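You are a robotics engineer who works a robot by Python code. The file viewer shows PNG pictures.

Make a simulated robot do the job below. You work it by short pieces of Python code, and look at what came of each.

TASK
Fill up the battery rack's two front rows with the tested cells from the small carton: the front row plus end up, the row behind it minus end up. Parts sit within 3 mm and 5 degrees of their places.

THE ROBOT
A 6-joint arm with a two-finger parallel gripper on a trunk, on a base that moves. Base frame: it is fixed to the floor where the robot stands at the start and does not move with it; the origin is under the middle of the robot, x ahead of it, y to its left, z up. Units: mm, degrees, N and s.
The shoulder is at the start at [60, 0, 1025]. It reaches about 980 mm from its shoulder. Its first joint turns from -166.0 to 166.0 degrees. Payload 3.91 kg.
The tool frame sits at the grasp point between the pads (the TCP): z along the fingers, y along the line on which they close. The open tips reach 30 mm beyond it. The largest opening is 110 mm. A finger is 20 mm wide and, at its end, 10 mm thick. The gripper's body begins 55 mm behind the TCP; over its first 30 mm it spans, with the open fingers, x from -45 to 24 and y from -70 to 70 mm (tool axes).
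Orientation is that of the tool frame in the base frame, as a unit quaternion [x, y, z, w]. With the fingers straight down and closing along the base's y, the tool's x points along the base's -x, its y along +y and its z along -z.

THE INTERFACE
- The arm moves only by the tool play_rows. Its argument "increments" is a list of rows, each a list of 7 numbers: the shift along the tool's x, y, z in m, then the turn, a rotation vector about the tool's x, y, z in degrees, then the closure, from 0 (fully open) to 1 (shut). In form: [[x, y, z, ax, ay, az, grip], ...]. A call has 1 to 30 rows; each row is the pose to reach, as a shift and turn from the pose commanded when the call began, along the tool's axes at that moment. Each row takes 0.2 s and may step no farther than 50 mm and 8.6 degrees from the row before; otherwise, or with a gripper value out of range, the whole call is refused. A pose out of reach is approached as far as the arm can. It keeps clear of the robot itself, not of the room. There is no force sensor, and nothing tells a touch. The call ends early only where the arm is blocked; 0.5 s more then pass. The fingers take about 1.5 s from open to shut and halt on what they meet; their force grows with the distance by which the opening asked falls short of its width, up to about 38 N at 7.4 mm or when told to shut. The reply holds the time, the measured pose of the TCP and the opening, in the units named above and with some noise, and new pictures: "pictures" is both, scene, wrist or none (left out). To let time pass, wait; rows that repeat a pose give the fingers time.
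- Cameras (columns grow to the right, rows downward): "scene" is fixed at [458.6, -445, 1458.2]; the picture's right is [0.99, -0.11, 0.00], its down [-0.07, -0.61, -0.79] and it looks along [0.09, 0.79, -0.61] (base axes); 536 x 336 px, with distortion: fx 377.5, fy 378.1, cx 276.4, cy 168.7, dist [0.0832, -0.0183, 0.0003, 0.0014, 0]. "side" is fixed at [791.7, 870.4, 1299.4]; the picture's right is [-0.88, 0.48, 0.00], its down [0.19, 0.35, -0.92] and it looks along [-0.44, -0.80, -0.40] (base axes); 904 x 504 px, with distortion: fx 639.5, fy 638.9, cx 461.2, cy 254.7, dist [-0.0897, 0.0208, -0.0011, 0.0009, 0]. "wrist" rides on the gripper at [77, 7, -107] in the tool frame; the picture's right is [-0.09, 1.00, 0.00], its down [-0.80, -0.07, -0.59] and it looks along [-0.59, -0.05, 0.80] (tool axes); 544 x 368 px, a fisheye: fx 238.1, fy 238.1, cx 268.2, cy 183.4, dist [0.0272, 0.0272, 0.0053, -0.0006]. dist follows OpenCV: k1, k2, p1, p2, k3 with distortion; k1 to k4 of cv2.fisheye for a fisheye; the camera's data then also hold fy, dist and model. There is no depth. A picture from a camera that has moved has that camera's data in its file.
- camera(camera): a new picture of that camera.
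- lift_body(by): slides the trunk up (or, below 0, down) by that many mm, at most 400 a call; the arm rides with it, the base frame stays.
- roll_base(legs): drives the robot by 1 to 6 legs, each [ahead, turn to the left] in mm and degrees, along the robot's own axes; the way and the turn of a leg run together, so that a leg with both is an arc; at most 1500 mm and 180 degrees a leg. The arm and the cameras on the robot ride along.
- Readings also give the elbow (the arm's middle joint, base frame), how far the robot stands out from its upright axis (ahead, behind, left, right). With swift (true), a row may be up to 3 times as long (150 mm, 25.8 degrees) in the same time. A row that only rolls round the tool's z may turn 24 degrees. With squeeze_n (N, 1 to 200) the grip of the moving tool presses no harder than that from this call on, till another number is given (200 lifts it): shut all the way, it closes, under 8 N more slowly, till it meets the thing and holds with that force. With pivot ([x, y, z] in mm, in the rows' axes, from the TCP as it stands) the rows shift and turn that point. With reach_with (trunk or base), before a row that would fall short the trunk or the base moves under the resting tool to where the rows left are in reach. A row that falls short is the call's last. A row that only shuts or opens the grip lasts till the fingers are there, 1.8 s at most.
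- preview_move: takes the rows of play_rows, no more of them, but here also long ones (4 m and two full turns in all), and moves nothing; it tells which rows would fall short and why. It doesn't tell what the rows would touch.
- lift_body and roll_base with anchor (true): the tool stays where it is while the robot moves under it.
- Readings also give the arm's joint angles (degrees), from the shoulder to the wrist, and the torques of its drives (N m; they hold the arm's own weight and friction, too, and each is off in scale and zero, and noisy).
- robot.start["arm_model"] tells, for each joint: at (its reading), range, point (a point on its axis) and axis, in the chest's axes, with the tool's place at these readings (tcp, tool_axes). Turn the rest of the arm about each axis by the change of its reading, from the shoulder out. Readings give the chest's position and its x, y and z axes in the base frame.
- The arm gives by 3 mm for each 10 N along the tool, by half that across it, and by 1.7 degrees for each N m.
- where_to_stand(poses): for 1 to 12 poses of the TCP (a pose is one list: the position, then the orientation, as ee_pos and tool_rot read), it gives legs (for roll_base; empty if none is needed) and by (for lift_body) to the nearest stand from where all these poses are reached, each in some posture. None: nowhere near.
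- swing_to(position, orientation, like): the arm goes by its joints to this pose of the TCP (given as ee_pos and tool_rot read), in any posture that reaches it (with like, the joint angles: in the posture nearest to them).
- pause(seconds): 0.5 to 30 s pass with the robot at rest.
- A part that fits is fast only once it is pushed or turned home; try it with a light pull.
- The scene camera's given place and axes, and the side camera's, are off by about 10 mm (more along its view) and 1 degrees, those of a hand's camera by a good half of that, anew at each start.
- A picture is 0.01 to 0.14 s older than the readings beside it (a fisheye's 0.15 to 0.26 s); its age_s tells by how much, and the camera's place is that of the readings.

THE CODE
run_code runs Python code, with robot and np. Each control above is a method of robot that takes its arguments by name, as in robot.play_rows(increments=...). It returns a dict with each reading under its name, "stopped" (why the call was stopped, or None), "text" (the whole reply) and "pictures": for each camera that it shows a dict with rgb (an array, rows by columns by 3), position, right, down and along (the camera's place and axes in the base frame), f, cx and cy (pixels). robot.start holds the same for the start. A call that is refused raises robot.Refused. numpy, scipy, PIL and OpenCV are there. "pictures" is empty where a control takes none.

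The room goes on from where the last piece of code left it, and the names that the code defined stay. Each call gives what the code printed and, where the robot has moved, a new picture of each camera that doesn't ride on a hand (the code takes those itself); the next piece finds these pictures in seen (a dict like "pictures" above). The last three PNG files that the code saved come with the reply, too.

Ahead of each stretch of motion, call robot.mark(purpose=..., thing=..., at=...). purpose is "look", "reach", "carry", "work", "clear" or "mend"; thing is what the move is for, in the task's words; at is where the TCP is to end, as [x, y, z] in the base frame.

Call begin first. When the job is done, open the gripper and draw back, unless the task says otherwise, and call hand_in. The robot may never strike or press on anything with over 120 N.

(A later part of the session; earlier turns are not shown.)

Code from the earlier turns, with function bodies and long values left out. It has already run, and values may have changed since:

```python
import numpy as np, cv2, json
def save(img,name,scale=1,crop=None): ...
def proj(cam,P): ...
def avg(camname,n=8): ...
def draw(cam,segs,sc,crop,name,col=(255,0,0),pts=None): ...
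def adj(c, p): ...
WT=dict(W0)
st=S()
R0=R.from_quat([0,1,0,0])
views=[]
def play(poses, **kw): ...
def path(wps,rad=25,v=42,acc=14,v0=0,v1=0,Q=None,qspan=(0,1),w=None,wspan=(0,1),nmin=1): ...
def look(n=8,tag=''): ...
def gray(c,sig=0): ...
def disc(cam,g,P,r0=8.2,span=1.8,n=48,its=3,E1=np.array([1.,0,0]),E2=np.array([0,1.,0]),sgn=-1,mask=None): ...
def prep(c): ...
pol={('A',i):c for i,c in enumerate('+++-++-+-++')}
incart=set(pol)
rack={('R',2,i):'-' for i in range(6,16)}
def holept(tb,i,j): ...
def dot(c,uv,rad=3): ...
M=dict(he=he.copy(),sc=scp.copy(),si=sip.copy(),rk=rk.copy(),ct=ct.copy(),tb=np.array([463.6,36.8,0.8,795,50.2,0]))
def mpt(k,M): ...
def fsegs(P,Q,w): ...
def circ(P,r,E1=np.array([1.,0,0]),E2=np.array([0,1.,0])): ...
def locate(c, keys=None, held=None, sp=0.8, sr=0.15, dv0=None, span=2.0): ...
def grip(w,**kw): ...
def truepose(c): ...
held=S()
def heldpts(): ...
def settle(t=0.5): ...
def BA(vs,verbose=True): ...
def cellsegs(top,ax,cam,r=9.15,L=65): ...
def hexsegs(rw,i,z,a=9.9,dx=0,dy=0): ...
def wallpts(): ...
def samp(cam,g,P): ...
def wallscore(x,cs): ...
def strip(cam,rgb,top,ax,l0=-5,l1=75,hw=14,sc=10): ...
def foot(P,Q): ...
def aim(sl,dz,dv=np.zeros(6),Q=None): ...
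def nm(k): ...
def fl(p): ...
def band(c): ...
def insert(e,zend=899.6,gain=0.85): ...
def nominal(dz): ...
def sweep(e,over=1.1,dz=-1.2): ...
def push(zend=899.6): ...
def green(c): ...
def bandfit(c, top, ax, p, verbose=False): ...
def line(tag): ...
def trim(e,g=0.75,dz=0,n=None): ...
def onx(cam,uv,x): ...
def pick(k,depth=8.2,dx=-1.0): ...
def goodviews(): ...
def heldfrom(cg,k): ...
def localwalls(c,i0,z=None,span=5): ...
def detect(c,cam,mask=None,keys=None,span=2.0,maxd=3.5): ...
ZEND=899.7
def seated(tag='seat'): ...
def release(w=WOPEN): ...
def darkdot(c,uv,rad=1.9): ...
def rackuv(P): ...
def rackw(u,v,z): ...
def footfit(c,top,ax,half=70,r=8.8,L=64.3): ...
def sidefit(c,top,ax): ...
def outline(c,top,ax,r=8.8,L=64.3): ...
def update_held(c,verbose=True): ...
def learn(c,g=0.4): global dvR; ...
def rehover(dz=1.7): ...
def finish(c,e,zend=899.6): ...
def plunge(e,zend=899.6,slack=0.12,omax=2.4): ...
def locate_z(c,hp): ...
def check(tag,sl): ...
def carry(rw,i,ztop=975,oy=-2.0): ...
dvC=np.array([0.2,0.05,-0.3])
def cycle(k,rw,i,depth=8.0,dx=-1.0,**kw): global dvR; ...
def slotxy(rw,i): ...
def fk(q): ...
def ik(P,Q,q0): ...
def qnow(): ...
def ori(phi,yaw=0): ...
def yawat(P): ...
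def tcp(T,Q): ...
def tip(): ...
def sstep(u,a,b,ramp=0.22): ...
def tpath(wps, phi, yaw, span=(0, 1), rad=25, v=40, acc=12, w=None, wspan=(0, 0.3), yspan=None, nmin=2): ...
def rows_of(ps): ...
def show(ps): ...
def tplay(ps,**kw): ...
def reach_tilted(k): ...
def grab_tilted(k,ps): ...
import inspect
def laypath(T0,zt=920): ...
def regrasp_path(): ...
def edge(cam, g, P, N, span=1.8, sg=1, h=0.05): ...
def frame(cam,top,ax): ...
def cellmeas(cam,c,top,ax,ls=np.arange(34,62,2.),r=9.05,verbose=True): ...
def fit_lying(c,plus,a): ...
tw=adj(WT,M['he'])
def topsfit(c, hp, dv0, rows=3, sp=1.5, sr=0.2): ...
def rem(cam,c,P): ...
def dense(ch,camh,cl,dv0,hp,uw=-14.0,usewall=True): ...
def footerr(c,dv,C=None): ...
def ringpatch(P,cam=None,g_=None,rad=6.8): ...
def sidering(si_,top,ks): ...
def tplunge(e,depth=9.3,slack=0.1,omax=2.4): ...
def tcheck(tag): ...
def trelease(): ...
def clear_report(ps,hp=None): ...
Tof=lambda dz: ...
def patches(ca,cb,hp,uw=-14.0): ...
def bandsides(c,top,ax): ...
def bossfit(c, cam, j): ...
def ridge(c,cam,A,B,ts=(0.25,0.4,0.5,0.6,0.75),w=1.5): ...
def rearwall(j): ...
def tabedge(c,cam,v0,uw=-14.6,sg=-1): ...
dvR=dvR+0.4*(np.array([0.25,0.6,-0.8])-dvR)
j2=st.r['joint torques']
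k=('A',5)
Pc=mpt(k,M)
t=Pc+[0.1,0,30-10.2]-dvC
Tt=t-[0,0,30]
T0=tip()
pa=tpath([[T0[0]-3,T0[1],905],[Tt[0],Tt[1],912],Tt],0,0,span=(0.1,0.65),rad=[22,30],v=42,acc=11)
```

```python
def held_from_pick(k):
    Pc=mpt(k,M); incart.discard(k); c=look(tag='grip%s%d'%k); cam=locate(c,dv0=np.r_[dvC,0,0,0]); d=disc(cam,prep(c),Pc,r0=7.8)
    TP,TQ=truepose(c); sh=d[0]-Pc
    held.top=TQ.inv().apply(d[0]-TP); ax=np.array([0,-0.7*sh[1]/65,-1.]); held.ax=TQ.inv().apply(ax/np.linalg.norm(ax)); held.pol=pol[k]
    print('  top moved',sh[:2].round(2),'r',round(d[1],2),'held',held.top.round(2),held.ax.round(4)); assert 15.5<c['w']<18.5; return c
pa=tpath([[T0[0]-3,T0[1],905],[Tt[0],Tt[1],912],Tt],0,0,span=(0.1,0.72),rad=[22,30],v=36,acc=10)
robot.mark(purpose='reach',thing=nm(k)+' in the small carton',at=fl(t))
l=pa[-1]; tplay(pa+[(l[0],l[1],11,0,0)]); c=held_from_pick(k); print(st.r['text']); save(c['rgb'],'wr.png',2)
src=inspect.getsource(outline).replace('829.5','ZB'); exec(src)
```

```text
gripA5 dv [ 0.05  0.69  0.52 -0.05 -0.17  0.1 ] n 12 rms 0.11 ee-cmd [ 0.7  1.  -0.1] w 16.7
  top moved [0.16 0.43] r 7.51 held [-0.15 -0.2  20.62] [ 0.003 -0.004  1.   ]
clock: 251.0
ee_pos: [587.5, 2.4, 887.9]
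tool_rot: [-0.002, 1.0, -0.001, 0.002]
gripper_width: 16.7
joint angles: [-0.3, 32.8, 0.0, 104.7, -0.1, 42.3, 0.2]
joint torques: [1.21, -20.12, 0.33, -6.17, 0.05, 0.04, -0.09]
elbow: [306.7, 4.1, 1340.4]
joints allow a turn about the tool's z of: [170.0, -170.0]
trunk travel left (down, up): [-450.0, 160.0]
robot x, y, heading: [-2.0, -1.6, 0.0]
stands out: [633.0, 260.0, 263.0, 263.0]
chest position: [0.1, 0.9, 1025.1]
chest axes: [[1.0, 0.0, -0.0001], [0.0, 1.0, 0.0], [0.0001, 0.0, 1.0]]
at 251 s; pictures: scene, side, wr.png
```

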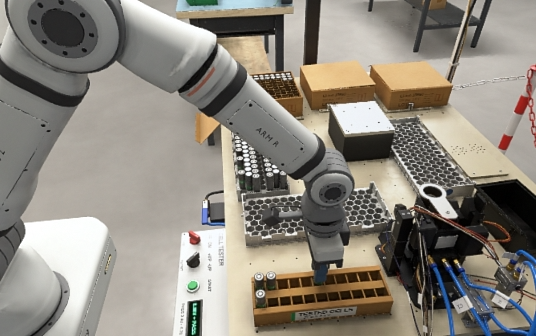

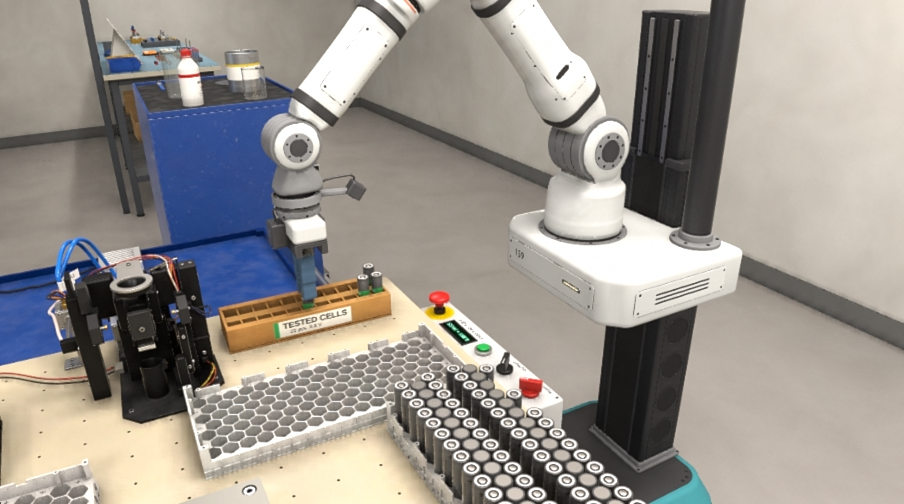

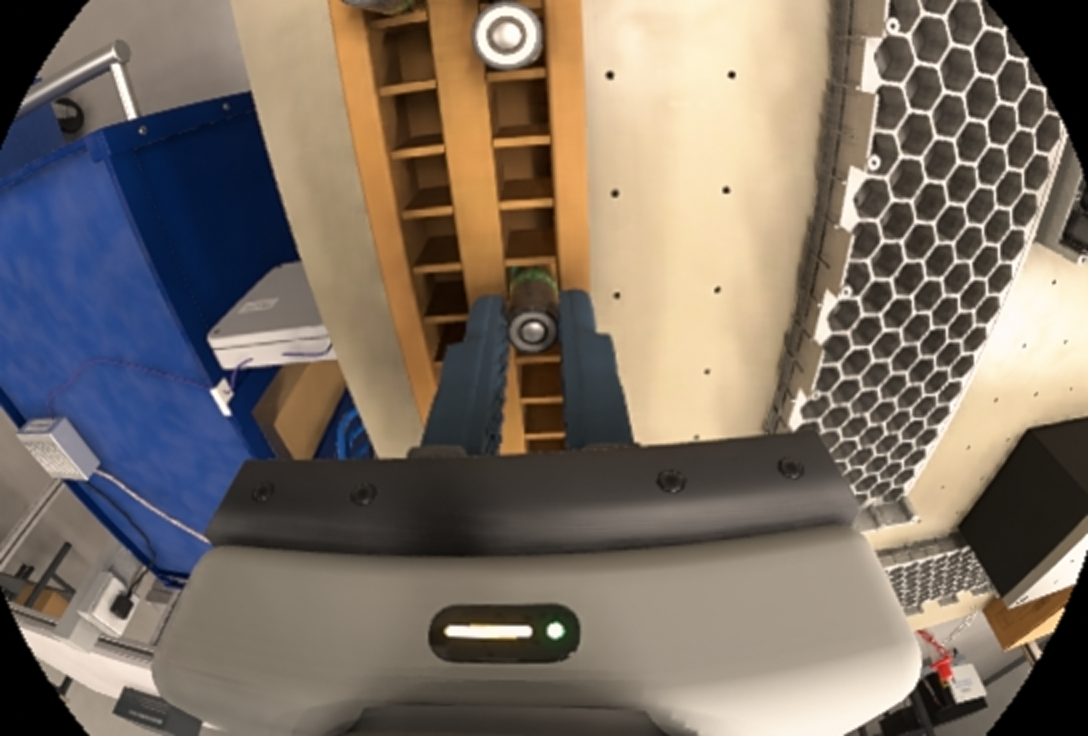

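```python
def carry_high(rw,i,ztop=972):
    global dvR
    dvR=np.array([0.07*i,0.12*(i-3),-0.45]); held.sl=slotxy(rw,i); held.k=('R',rw,i); t=nominal(2.1)
    held.top0,held.ax0,held.sa=held.top.copy(),held.ax.copy(),0.008
    robot.mark(purpose='carry',thing='tested cell, plus end up, to the rack\'s front row',at=fl([t[0],t[1],ZEND]))
    p0=st.P.copy(); h=nominal(54)+[-7,0,0]
    play(path([[p0[0],p0[1],ztop],[h[0],h[1],ztop+6],h],rad=[26,16],acc=11))
    c,e=line('high%d_%d'%(rw,i)); s=avg('side',12); sic=adj(s,M['si']); TP,TQ=truepose(c); top=TP+TQ.apply(held.top); ax=TQ.apply(held.ax)
    tw['rgb']=c['rgb']; draw(tw,cellsegs(held.top,held.ax,tw),9,(215,85,320,190),'wr.png')
    u=proj(sic,top+30*ax)[0].astype(int); draw(sic,cellsegs(top,ax,sic),9,(u[0]-55,u[1]-50,u[0]+55,u[1]+55),'a.png'); return c,e,s
c,e,s=carry_high(1,5); print(held.top,held.ax)
```

```text
high1_5 dv [ 0.29  0.75 -1.08 -0.08  0.11  0.09] n 56 rms 0.12 ee-cmd [ 1.2  0.  -1.6] w 16.7
  top shift [0.09 0.04] foot-slot [-7.22  0.39 53.37] torq [1.73, -21.68, 0.42, -6.83, 0.06, 0.05, -0.14]
  top [-0.09  0.04] band [ 0.01 -0.18] sides [-0.25  0.6   0.15  0.71] outline 0.64 (0.59) -> foot change 0.58 -0.14 slip 0.03
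  e [-7.8   0.29 53.41]
[-0.217 -0.161 20.589] [ 0.013 -0.006  1.   ]
at 255 s; pictures: scene, side, wr.png, a.png
```

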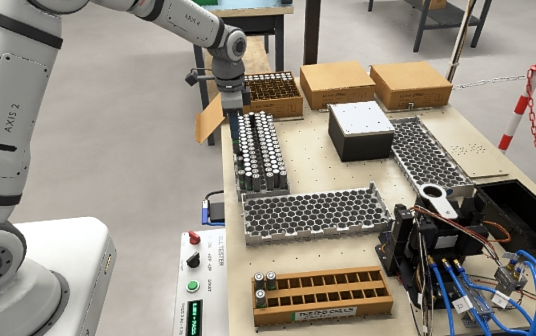

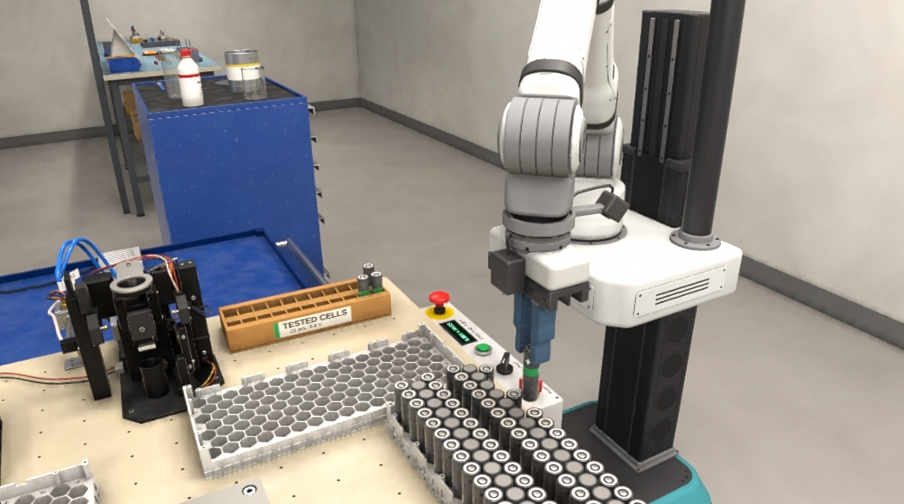

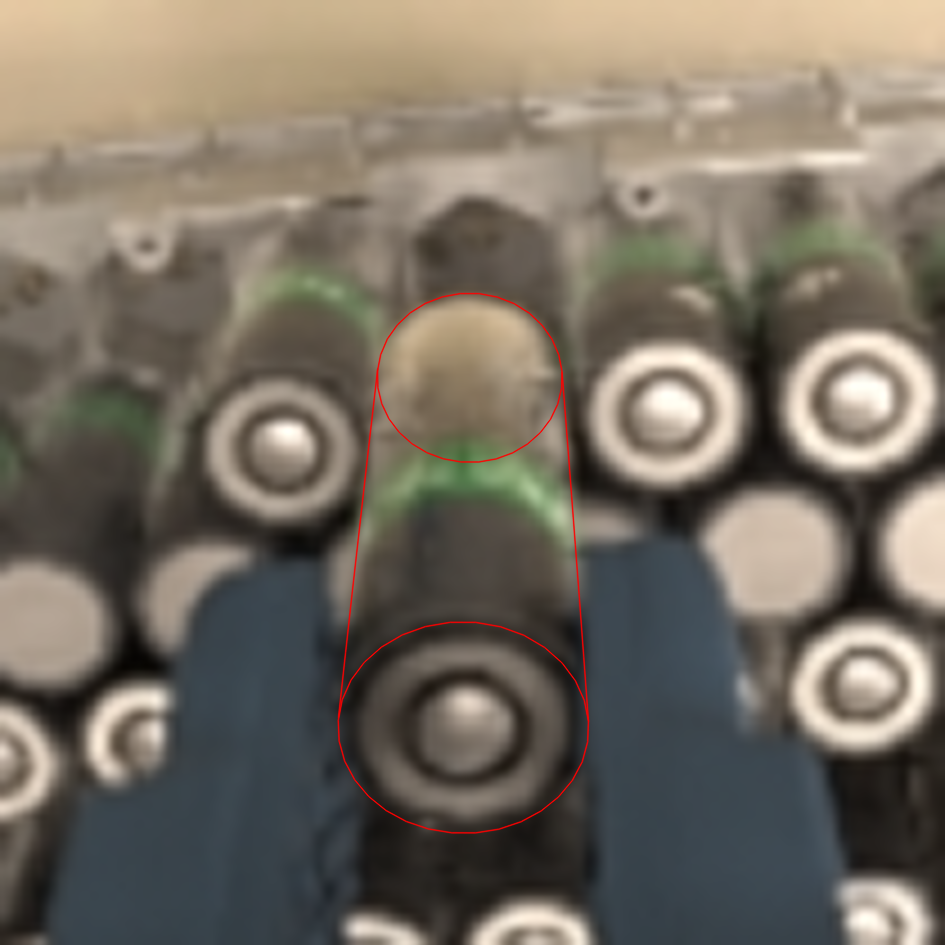

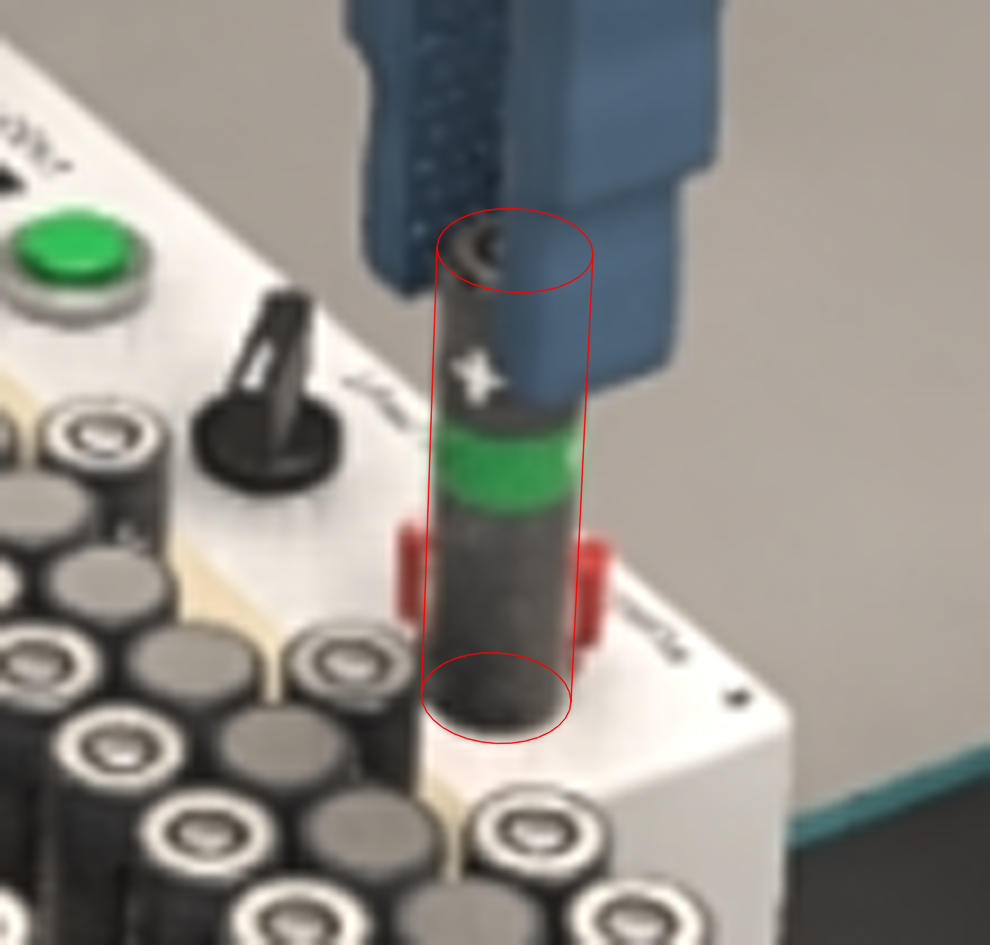

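```python
def sidetilt(s,c):
    sic=adj(s,M['si']); TP,TQ=truepose(c); top=TP+TQ.apply(held.top); ax=TQ.apply(held.ax); ls=np.arange(4,64,3.)
    o=cellmeas(sic,s,top,ax,ls=ls,verbose=False)
    print(np.c_[ls,o['s-1'][0],o['s-1'][1],o['s+1'][0],o['s+1'][1],(o['s+1'][0]-o['s-1'][0])/2].round(2)); print('foot',o['foot'][0].round(2))
    im,n=strip(sic,s['rgb'],top,ax,l0=-12,l1=80,hw=20,sc=10); im=im.copy(); im[::3,[109,291]]=(255,0,0); save(im,'a.png')
sidetilt(s,c)
```

```text
[[ 4.    0.1  -0.07 -1.82 11.32 -0.96]
 [ 7.   -0.45  0.55 -0.62 30.75 -0.09]
 [10.   -1.82  0.79 -0.63 42.13  0.6 ]
 [13.   -1.83  0.65 -0.65 42.96  0.59]
 [16.   -1.82 -0.36 -0.43 45.56  0.69]
 [19.    1.82 18.02 -0.32 41.62 -1.07]
 [22.   -0.24 46.32 -0.26 65.16 -0.01]
 [25.   -0.96 38.68 -0.2  69.71  0.38]
 [28.   -1.79 36.5  -0.06 68.49  0.87]
 [31.   -1.28 23.44 -0.21 84.98  0.54]
 [34.   -0.52 36.14 -0.25 76.31  0.13]
 [37.   -0.55 41.8  -0.4  78.8   0.08]
 [40.   -0.56 53.44 -0.43 52.28  0.06]
 [43.   -1.31 22.18 -0.75 23.    0.28]
 [46.   -1.35 19.63 -0.98 32.12  0.18]
 [49.   -1.33 27.93 -1.01 43.85  0.16]
 [52.   -1.31 27.4  -1.04 37.68  0.14]
 [55.    1.83 23.68  1.26 38.49 -0.28]
 [58.    1.4  51.06  1.29 39.12 -0.05]
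 [61.    0.69 45.7   1.22 55.76  0.26]]
foot [-0.71 -0.9  -0.98 -0.76 -0.74 -0.77 -0.74 -0.63 -0.66 -0.79 -0.65 -0.5  -0.81]
at 255 s; pictures: a.png
```

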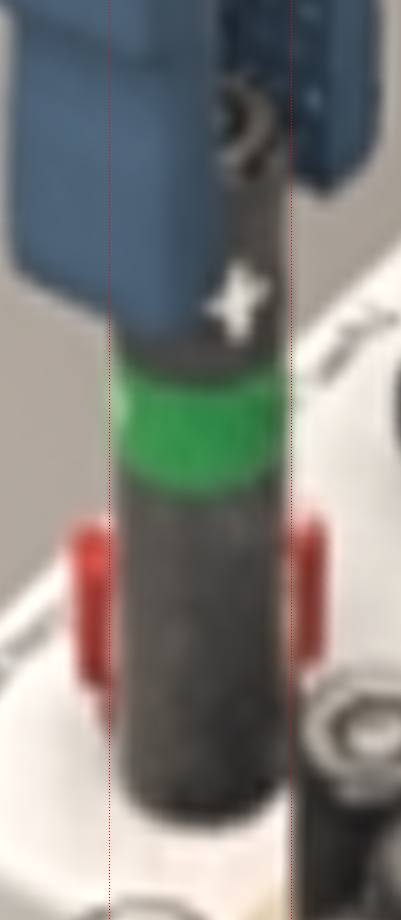

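```python
def lower_between():
    held.top0,held.ax0,held.sa=held.top.copy(),held.ax.copy(),0.003; t=nominal(2.1)
    play(path([t+[-6,0,42],t+[0,0,8],t+[0.2,0,0]],rad=[4,4],acc=10)); settle()
    c,e=line('hover%d_%d'%held.k[1:]); tw['rgb']=c['rgb']; draw(tw,cellsegs(held.top,held.ax,tw),9,(215,85,320,190),'wr.png'); return c,e
learn(c,0.2); held.ax=held.ax-np.array([0.0015,0,0]); c,e=lower_between()
```

```text
hover1_5 dv [ 0.94  0.34 -0.63 -0.04  0.01  0.1 ] n 39 rms 0.16 ee-cmd [ 1.6  0.4 -0.9] w 16.7
  top shift [-0.11  0.05] foot-slot [ 0.79 -0.07  2.04] torq [1.35, -22.63, 0.38, -6.79, 0.05, 0.04, -0.08]
  top [0.11 0.05] band [ 0.07 -0.14] sides [0.   0.17 0.   0.53] outline -0.04 (0.63) -> foot change -0.06 -0.09 slip -0.15
  e [ 0.86 -0.11  1.9 ]
at 257 s; pictures: scene, side, wr.png
```

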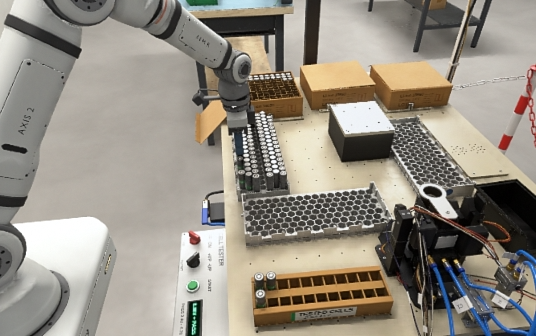

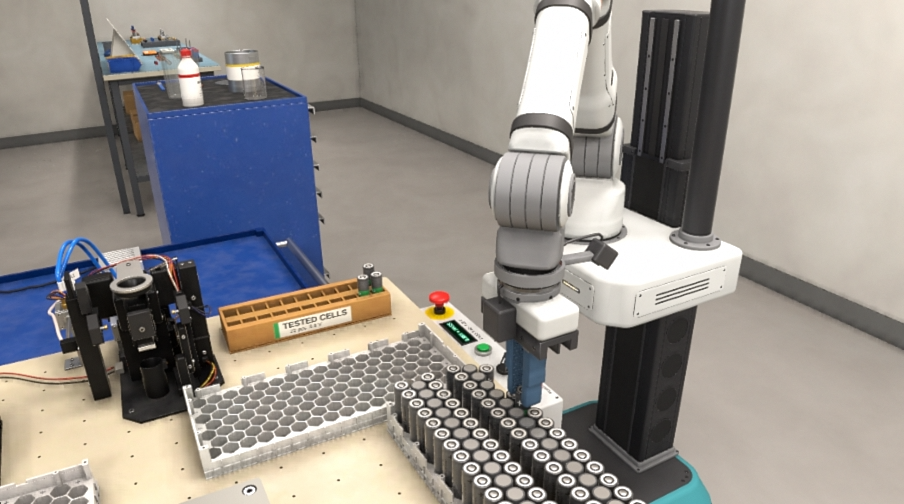

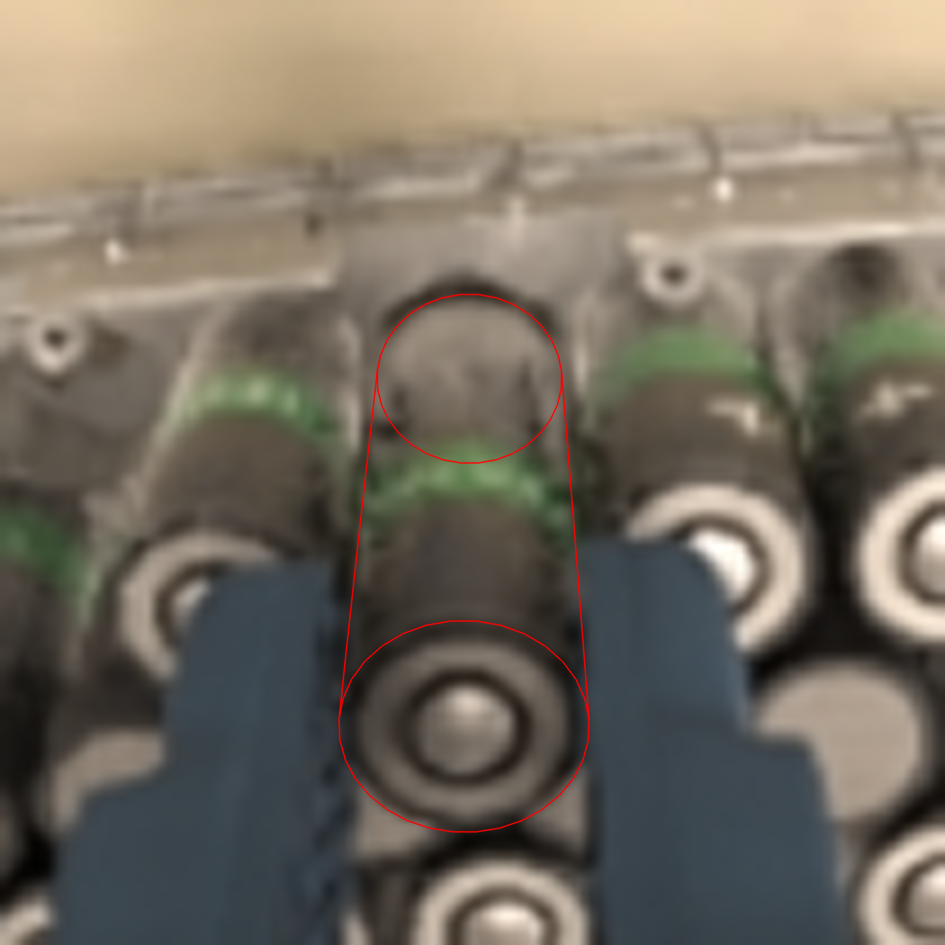

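```python
ok=finish(c,e,ZEND); print(ok)
```

```text
stroke h 2.40 D 6.21 lat [-1.79  0.24]
in1_5 dv [-0.09  0.53 -0.24 -0.12  0.07  0.1 ] n 37 rms 0.18 ee-cmd [-0.3  0.2 -0.1] w 16.7
  top shift [-0.05 -0.04] foot-slot [-0.77  0.01 -6.34] torq [2.14, -22.13, 0.22, -7.14, -0.01, -0.21, -0.14]
rel1_5 dv [ 0.35  0.5  -0.39 -0.14 -0.14  0.07] n 34 rms 0.11 ee-cmd [-0.3  0.4 -0.1] w 25.9
  seated ('R', 1, 5) (array([-0.12, -0.02]), np.float64(7.65), np.float64(0.13))
True
at 258 s; pictures: scene, side, c_1_5.png
```

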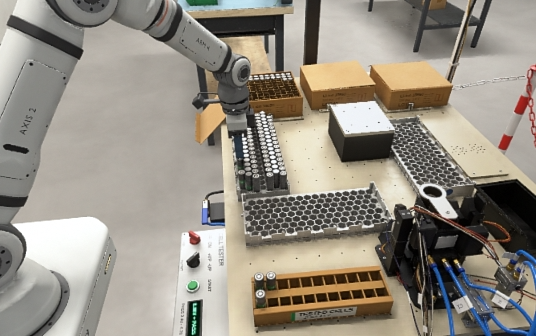

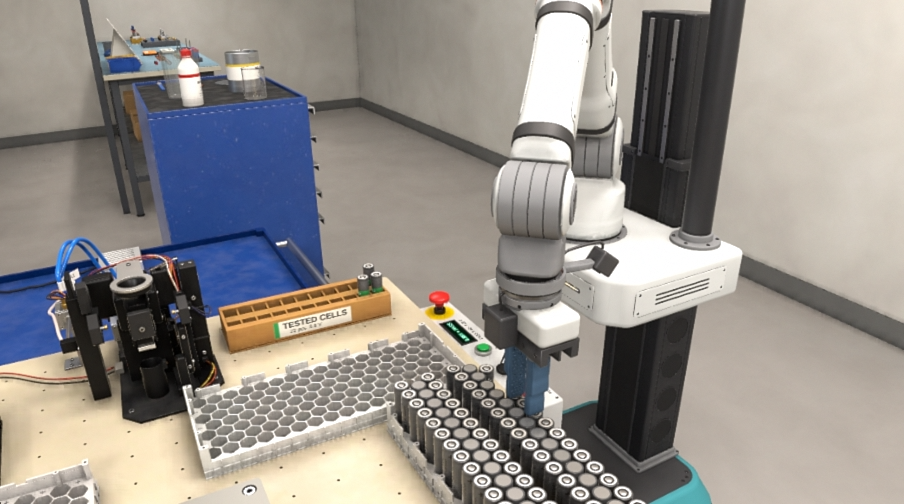

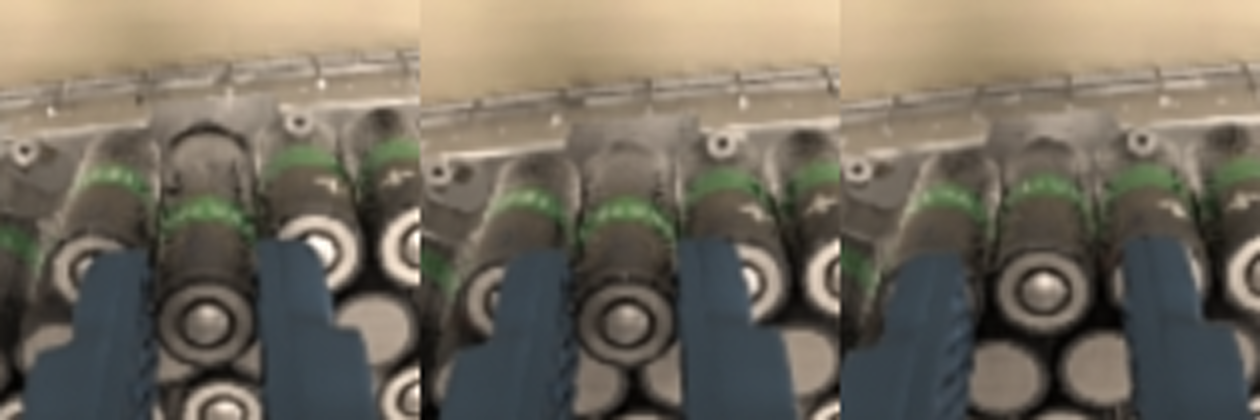

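```python
def carry_high(rw,i,ztop=972,off=(-7,0)):
    global dvR
    dvR=np.array([0.07*i+0.1,0.12*(i-3)+0.15,-0.45]); held.sl=slotxy(rw,i); held.k=('R',rw,i); t=nominal(2.1)
    held.top0,held.ax0,held.sa=held.top.copy(),held.ax.copy(),0.008
    robot.mark(purpose='carry',thing='tested cell, plus end up, to the rack\'s front row',at=fl([t[0],t[1],ZEND]))
    p0=st.P.copy(); h=nominal(54)+[off[0],off[1],0]
    play(path([[p0[0],p0[1],ztop],[h[0],h[1],ztop+6],h],rad=[26,16],acc=11))
    c,e=line('high%d_%d'%(rw,i)); s=avg('side',12)
    tw['rgb']=c['rgb']; draw(tw,cellsegs(held.top,held.ax,tw),9,(215,85,320,190),'wr.png'); return c,e,s
pick(('A',1),depth=10.2,dx=0.1); c,e,s=carry_high(1,3,off=(-2,-2)); print(held.top,held.ax); sidetilt(s,c)
```

```text
gripA1 dv [-0.07  0.05 -0.32  0.   -0.03  0.13] n 11 rms 0.09 ee-cmd [ 0.8  0.4 -0.7] w 17.2
  top moved [ 0.38 -0.19] r 7.54 held [-0.54 -0.19 19.78] [0.001 0.002 1.   ]
high1_3 dv [-0.58  1.75  1.43 -0.04 -0.01  0.14] n 63 rms 0.09 ee-cmd [ 0.4  1.6 -0.1] w 17.2
  top shift [ 0.07 -0.09] foot-slot [-2.88 -0.45 55.88] torq [1.79, -19.98, 0.24, -7.19, 0.05, 0.11, -0.1]
  top [-0.06 -0.09] band [-0.06  0.11] sides [-0.6   0.62  0.9   0.36] outline 0.76 (0.69) -> foot change 0.66 0.11 slip 0.0
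  e [-3.53 -0.43 55.88]
[-0.623 -0.276 19.78 ] [0.012 0.004 1.   ]
[[ 4.   -0.61  0.1  -0.83 16.62 -0.11]
 [ 7.    0.59 -0.12 -1.81  9.16 -1.2 ]
 [10.   -1.81  0.28 -0.45 33.66  0.68]
 [13.   -1.82  0.16 -0.4  34.19  0.71]
 [16.   -0.67 -0.62 -0.53 34.56  0.07]
 [19.    1.82  2.74  0.05 59.04 -0.88]
 [22.   -0.46 37.42 -0.12 69.37  0.17]
 [25.   -0.7  39.96 -0.12 68.76  0.29]
 [28.   -0.58 31.64 -0.48 50.24  0.05]
 [31.   -0.63 27.59  0.17 46.56  0.4 ]
 [34.   -0.38 31.17  0.12 68.35  0.25]
 [37.   -0.4  54.28  0.06 68.41  0.23]
 [40.   -0.37 81.28  0.01 64.79  0.19]
 [43.   -0.47 59.72  0.03 61.91  0.25]
 [46.   -0.66 71.17  1.82 40.2   1.24]
 [49.   -0.89 71.68  1.83 17.29  1.36]
 [52.   -0.91 71.28  1.83 10.85  1.37]
 [55.   -0.94 74.21  1.82 30.71  1.38]
 [58.   -0.95 70.83  0.69 45.44  0.82]
 [61.   -0.86 81.7   0.44 64.06  0.65]]
foot [0.01 0.05 0.36 0.52 0.7  0.64 0.63 0.71 0.82 0.61 0.56 0.81 0.68]
at 266 s; pictures: scene, side, wr.png, a.png
```

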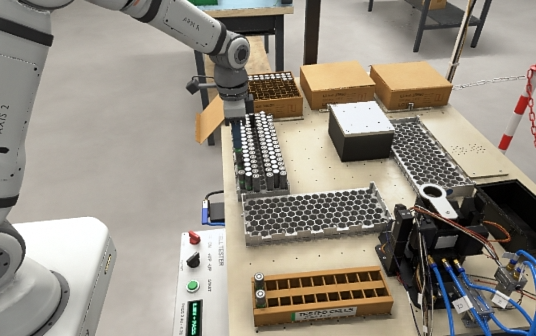

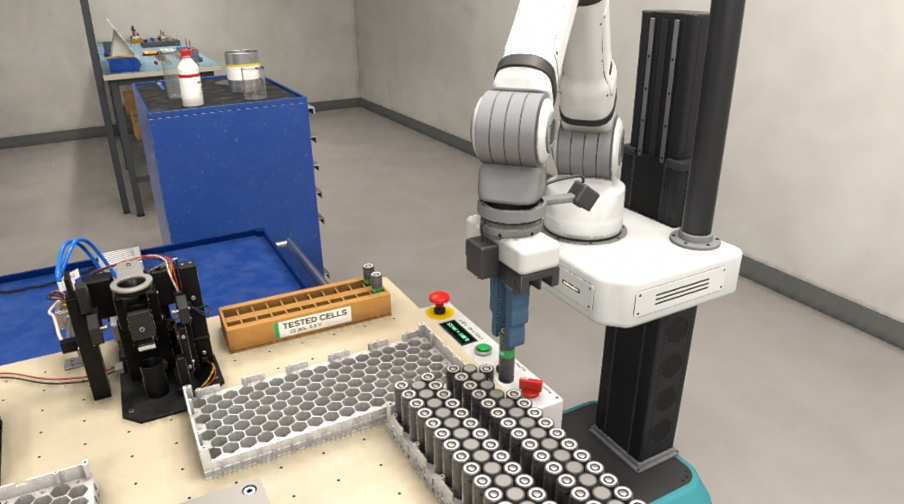

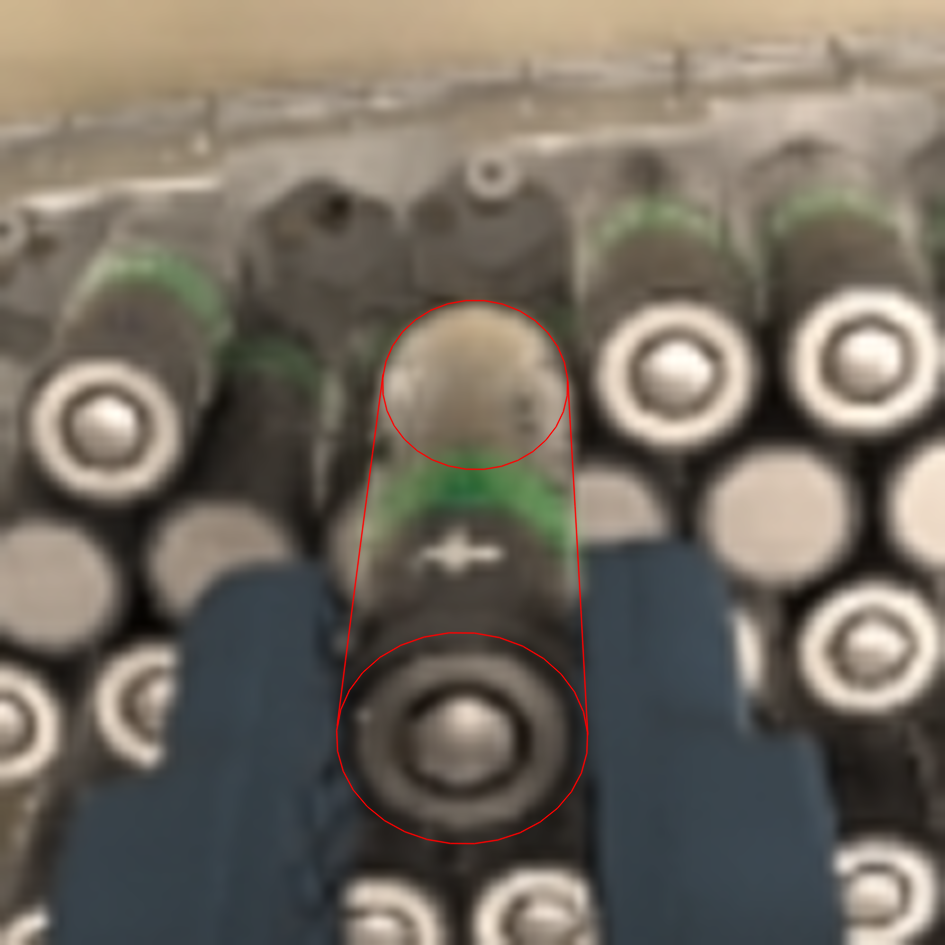

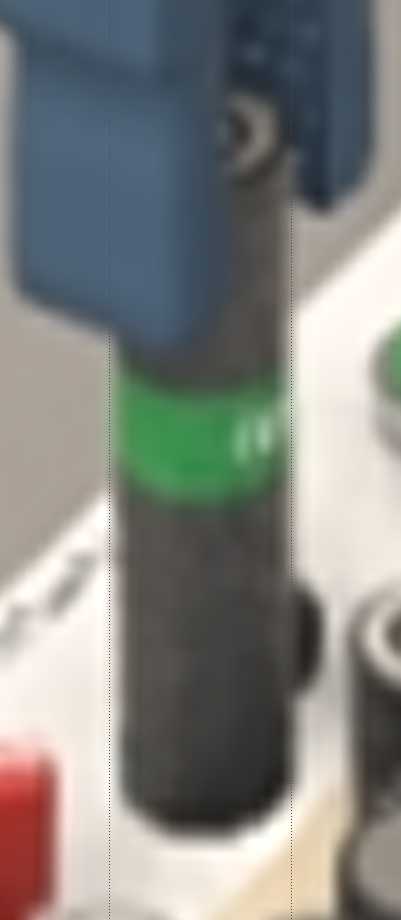

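```python
def outline3(c,top,ax,L=64.5,amax=88,show=True):
    t=adj(WT,M['he']); g=prep(c); F=top+ax*L; v,n,d=frame(t,F,ax); n=n*np.sign(n[1]); th=np.radians(np.linspace(-amax,amax,23)); D=np.outer(np.cos(th),v)+np.outer(np.sin(th),n)
    o,sg=edge(t,g,F+9.0*D,D,span=1.7,sg=-1); A=np.c_[D[:,0],D[:,1],np.ones(len(th))]; w=(sg>0.3*np.median(sg))*1.0; w0=w.copy()
    for j in range(6):
        sol=np.linalg.lstsq(A*w[:,None],o*w,rcond=None)[0]; r=o-A@sol; w=w0/np.sqrt(1+(r/0.15)**2)
    if show: print(c['tag'],'dx dy dr',sol.round(2),'\n  o',o.round(2),'\n  s',sg.round(0))
    return sol
cA=[v for v in views if v['tag']=='high1_5'][-1]
outline3(cA,np.array([-0.217,-0.161,20.589]),np.array([0.013,-0.006,1.])); outline3(c,held.top,held.ax)
ims=[]
for cc,tp_,ax_ in ((cA,np.array([-0.217,-0.161,20.589]),np.array([0.013,-0.006,1.])),(c,held.top,held.ax)):
    a=np.arange(-14,14,0.05); X,Y=np.meshgrid(a,a); P=(tp_+64.5*ax_)+np.stack([-Y,X,0*X],-1); im=rem(tw,cc,P).copy(); cv2.circle(im,(280,280),180,(255,0,0),1); ims.append(im)
save(np.hstack(ims),'a.png')
```

```text
high1_5 dx dy dr [ 0.03 -0.1  -0.3 ] 
  o [-0.1   1.01  1.36 -0.6  -0.4  -0.3  -0.18 -0.16 -0.25 -0.31 -0.13 -0.21 -0.42 -0.49 -0.33 -0.22 -0.17 -0.24 -0.38 -0.76 -1.04 -0.65  0.  ] 
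  s [25. 21. 24. 23. 37. 47. 45. 45. 60. 51. 50. 53. 50. 60. 61. 57. 57. 52. 48. 41. 44. 42. 25.]
high1_3 dx dy dr [-0.25 -0.01 -0.07] 
  o [ 0.27 -0.04 -0.3  -0.33 -0.31 -0.22 -0.32 -0.32 -0.02 -0.16 -0.3  -0.29 -0.24 -0.35 -0.27 -0.34 -0.13 -0.32 -0.36 -0.21 -0.09 -0.07  0.38] 
  s [70. 58. 48. 49. 53. 54. 50. 51. 59. 66. 62. 62. 61. 54. 53. 55. 59. 58. 50. 40. 44. 61. 63.]
at 266 s; pictures: a.png
```

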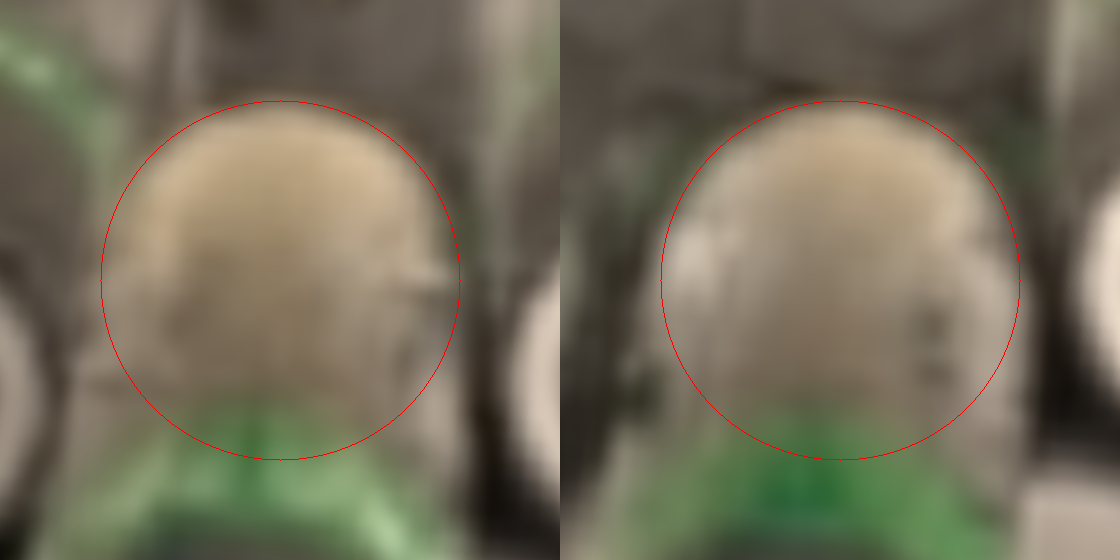

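```python
a=held.ax-np.array([0.25/58,0,0]); held.ax=a/np.linalg.norm(a); held.top=held.top+[0.03,0,0]
def lower_boss(oy=-1.5):
    held.top0,held.ax0,held.sa=held.top.copy(),held.ax.copy(),0.003; t=nominal(2.1)
    play(path([t+[-1.5,oy,43],t+[1.1,0,17],t+[1.1,0,9],t+[0.5,0,0]],rad=[3,2,2],acc=9)); settle()
    c,e=check('hover%d_%d'%held.k[1:],held.sl); sv=(held.top.copy(),held.ax.copy()); update_held(c); held.top,held.ax=sv; outline3(c,held.top,held.ax)
    tw['rgb']=c['rgb']; draw(tw,cellsegs(held.top,held.ax,tw),9,(215,85,320,190),'wr.png'); return c,e
dvR=np.array([0.2,0.45,-0.4]); c,e=lower_boss()
```

```text
hover1_3 dv [ 0.6  -1.47 -0.4   0.03  0.05  0.15] n 45 rms 0.1 ee-cmd [ 0.6 -0.9 -0.4] w 17.2
  top shift [-0.09  0.06] foot-slot [ 0.83 -1.88  2.1 ] torq [1.46, -21.56, 0.46, -6.6, -0.02, -0.02, -0.09]
  top [0.08 0.06] band [-0.16 -0.14] sides [-0.4   0.62  0.8   0.69] outline -0.28 (0.37) -> foot change -0.17 -0.05 slip -0.05
hover1_3 dx dy dr [-0.03  0.1  -0.13] 
  o [ 0.29 -0.28 -0.04 -0.08 -0.52 -0.68 -0.75 -0.65 -0.41 -0.06 -0.04  1.72 -0.03  0.1  -0.8   1.4   0.05 -0.44 -0.57 -0.23  0.04 -0.06  1.7 ] 
  s [23. 20. 22. 20. 18. 23. 30. 38. 37. 53. 35.  0. 50. 48. 10. 18. 19. 20. 18. 16. 27. 22. 22.]
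at 268 s; pictures: scene, side, wr.png
```

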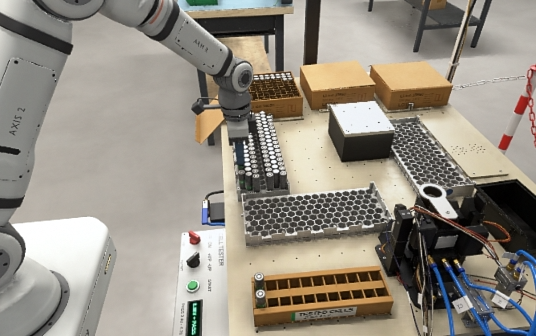

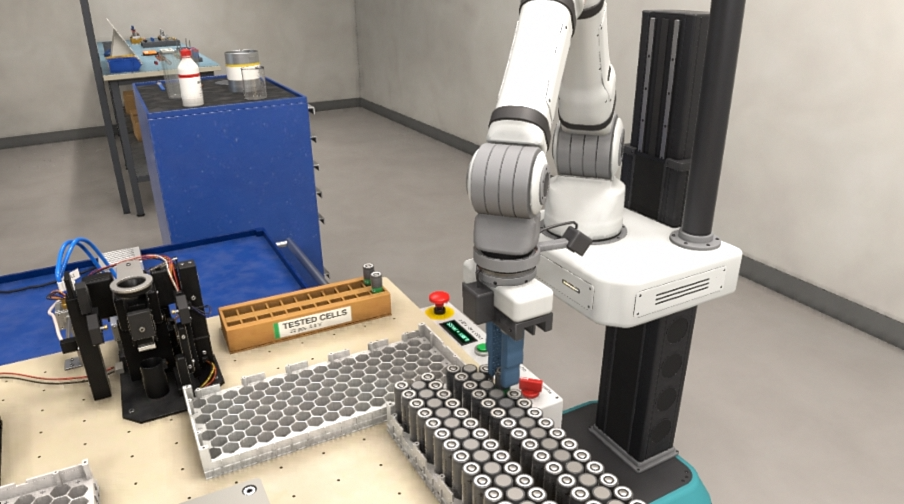

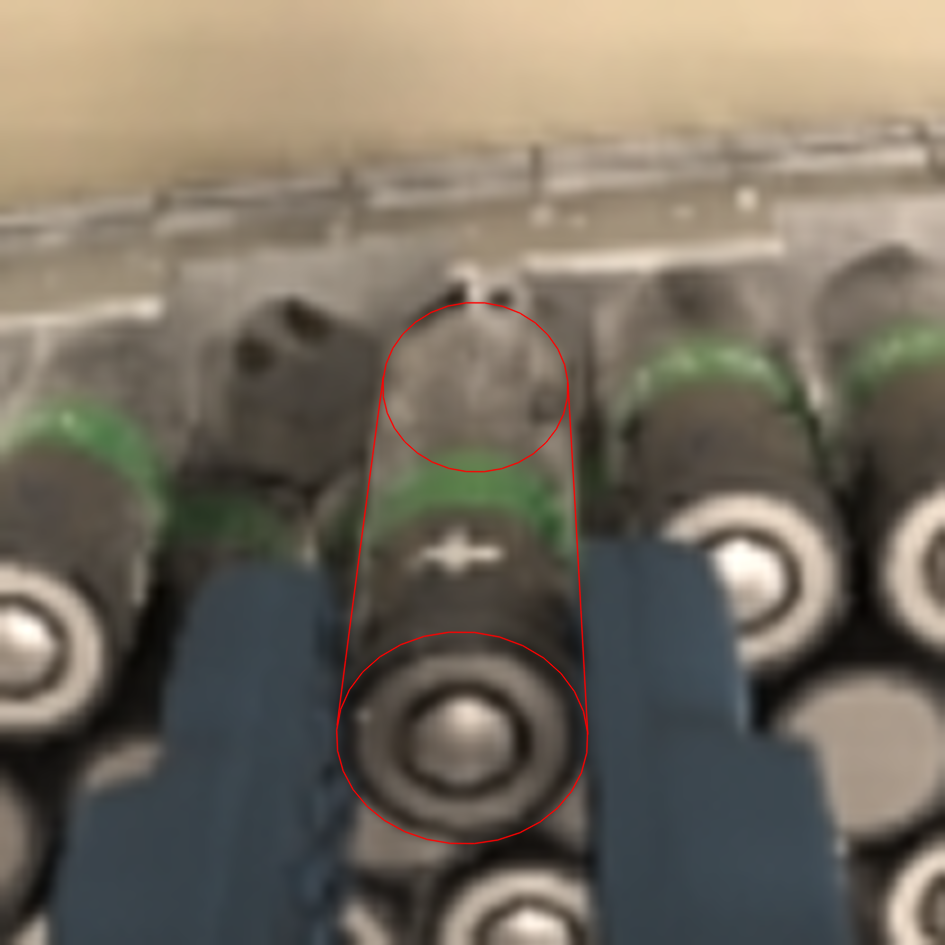

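```python
dvR=np.array([0.3,0.05,-0.4]); a=held.ax-np.array([0.06/58,0,0]); held.ax=a/np.linalg.norm(a)
def rehover2(dz=1.9,dx=0.35):
    play([(nominal(dz)+[dx,0,0],st.R,st.w)]); settle()
    c,e=check('hover%d_%d'%held.k[1:],held.sl); sv=(held.top.copy(),held.ax.copy()); update_held(c); held.top,held.ax=sv
    tw['rgb']=c['rgb']; draw(tw,cellsegs(held.top,held.ax,tw),9,(215,85,320,190),'wr.png'); return c,e
c,e=rehover2()
```

```text
hover1_3 dv [ 0.09 -0.61 -0.47  0.01 -0.02  0.16] n 46 rms 0.1 ee-cmd [ 1.1 -0.4 -0.4] w 17.2
  top shift [-0.09  0.05] foot-slot [ 0.17 -0.64  1.83] torq [1.4, -21.09, 0.24, -6.31, 0.03, 0.01, -0.13]
  top [0.09 0.05] band [-0.09 -0.08] sides [-0.55  0.69  0.3   0.69] outline -0.28 (0.44) -> foot change -0.16 -0.15 slip -0.08
at 269 s; pictures: scene, side, wr.png
```

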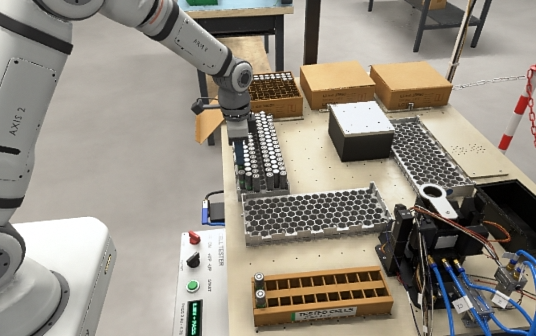

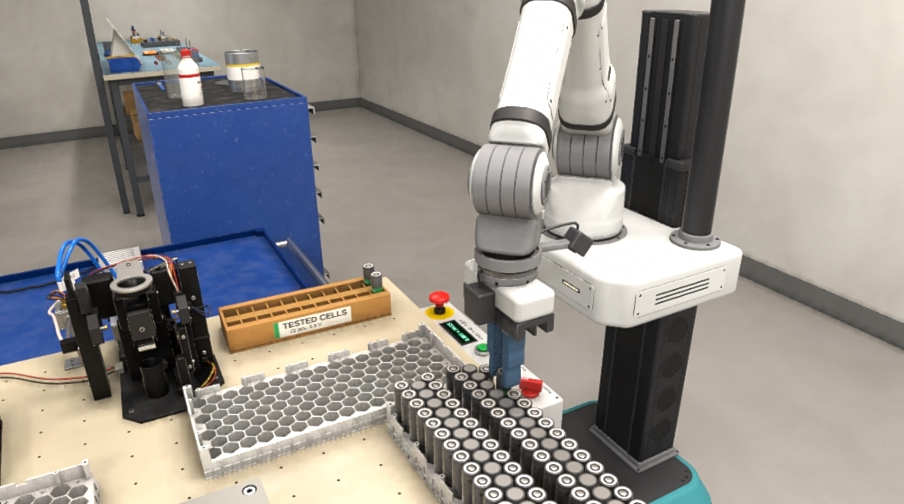

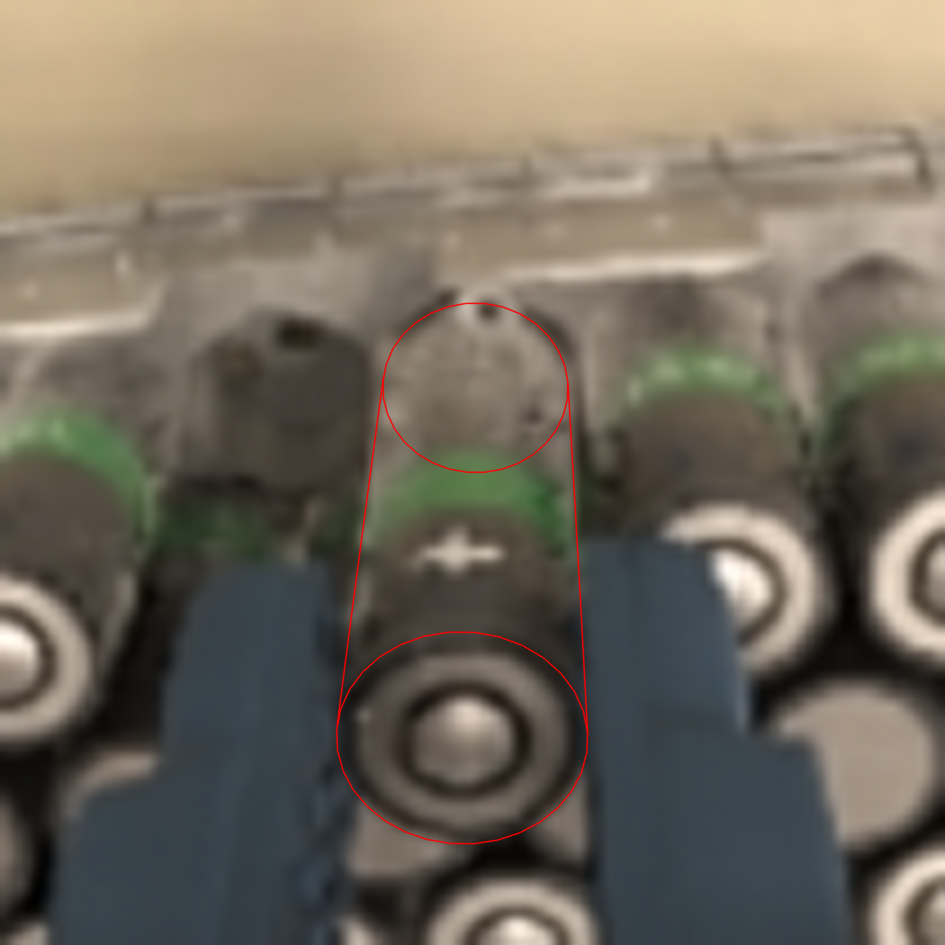

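```python
a=held.ax-np.array([0.14/58,0.06/65,0]); held.ax=a/np.linalg.norm(a); TP,TQ=truepose(c); e=foot(TP,TQ)-held.sl; print(e)
ok=finish(c,e+[0.05,0,0],ZEND); print(ok)
```

```text
[ 0.324 -0.696  1.833]
  stroke h 2.33 D 5.08 lat [-0.63  1.18]
in1_3 dv [-0.16  0.14  0.03 -0.13 -0.06  0.15] n 40 rms 0.1 ee-cmd [-0.2  1.5  0.4] w 17.2
  top shift [-0.08  0.05] foot-slot [-0.29  0.16 -5.13] torq [1.62, -21.98, 0.32, -6.39, 0.27, -0.19, -0.13]
rel1_3 dv [ 0.09  0.19 -0.25 -0.04 -0.01  0.14] n 42 rms 0.11 ee-cmd [0.1 1.4 0.4] w 26.0
  seated ('R', 1, 3) (array([-0.05,  0.11]), np.float64(7.54), np.float64(0.13))
True
at 270 s; pictures: scene, side, c_1_3.png
```

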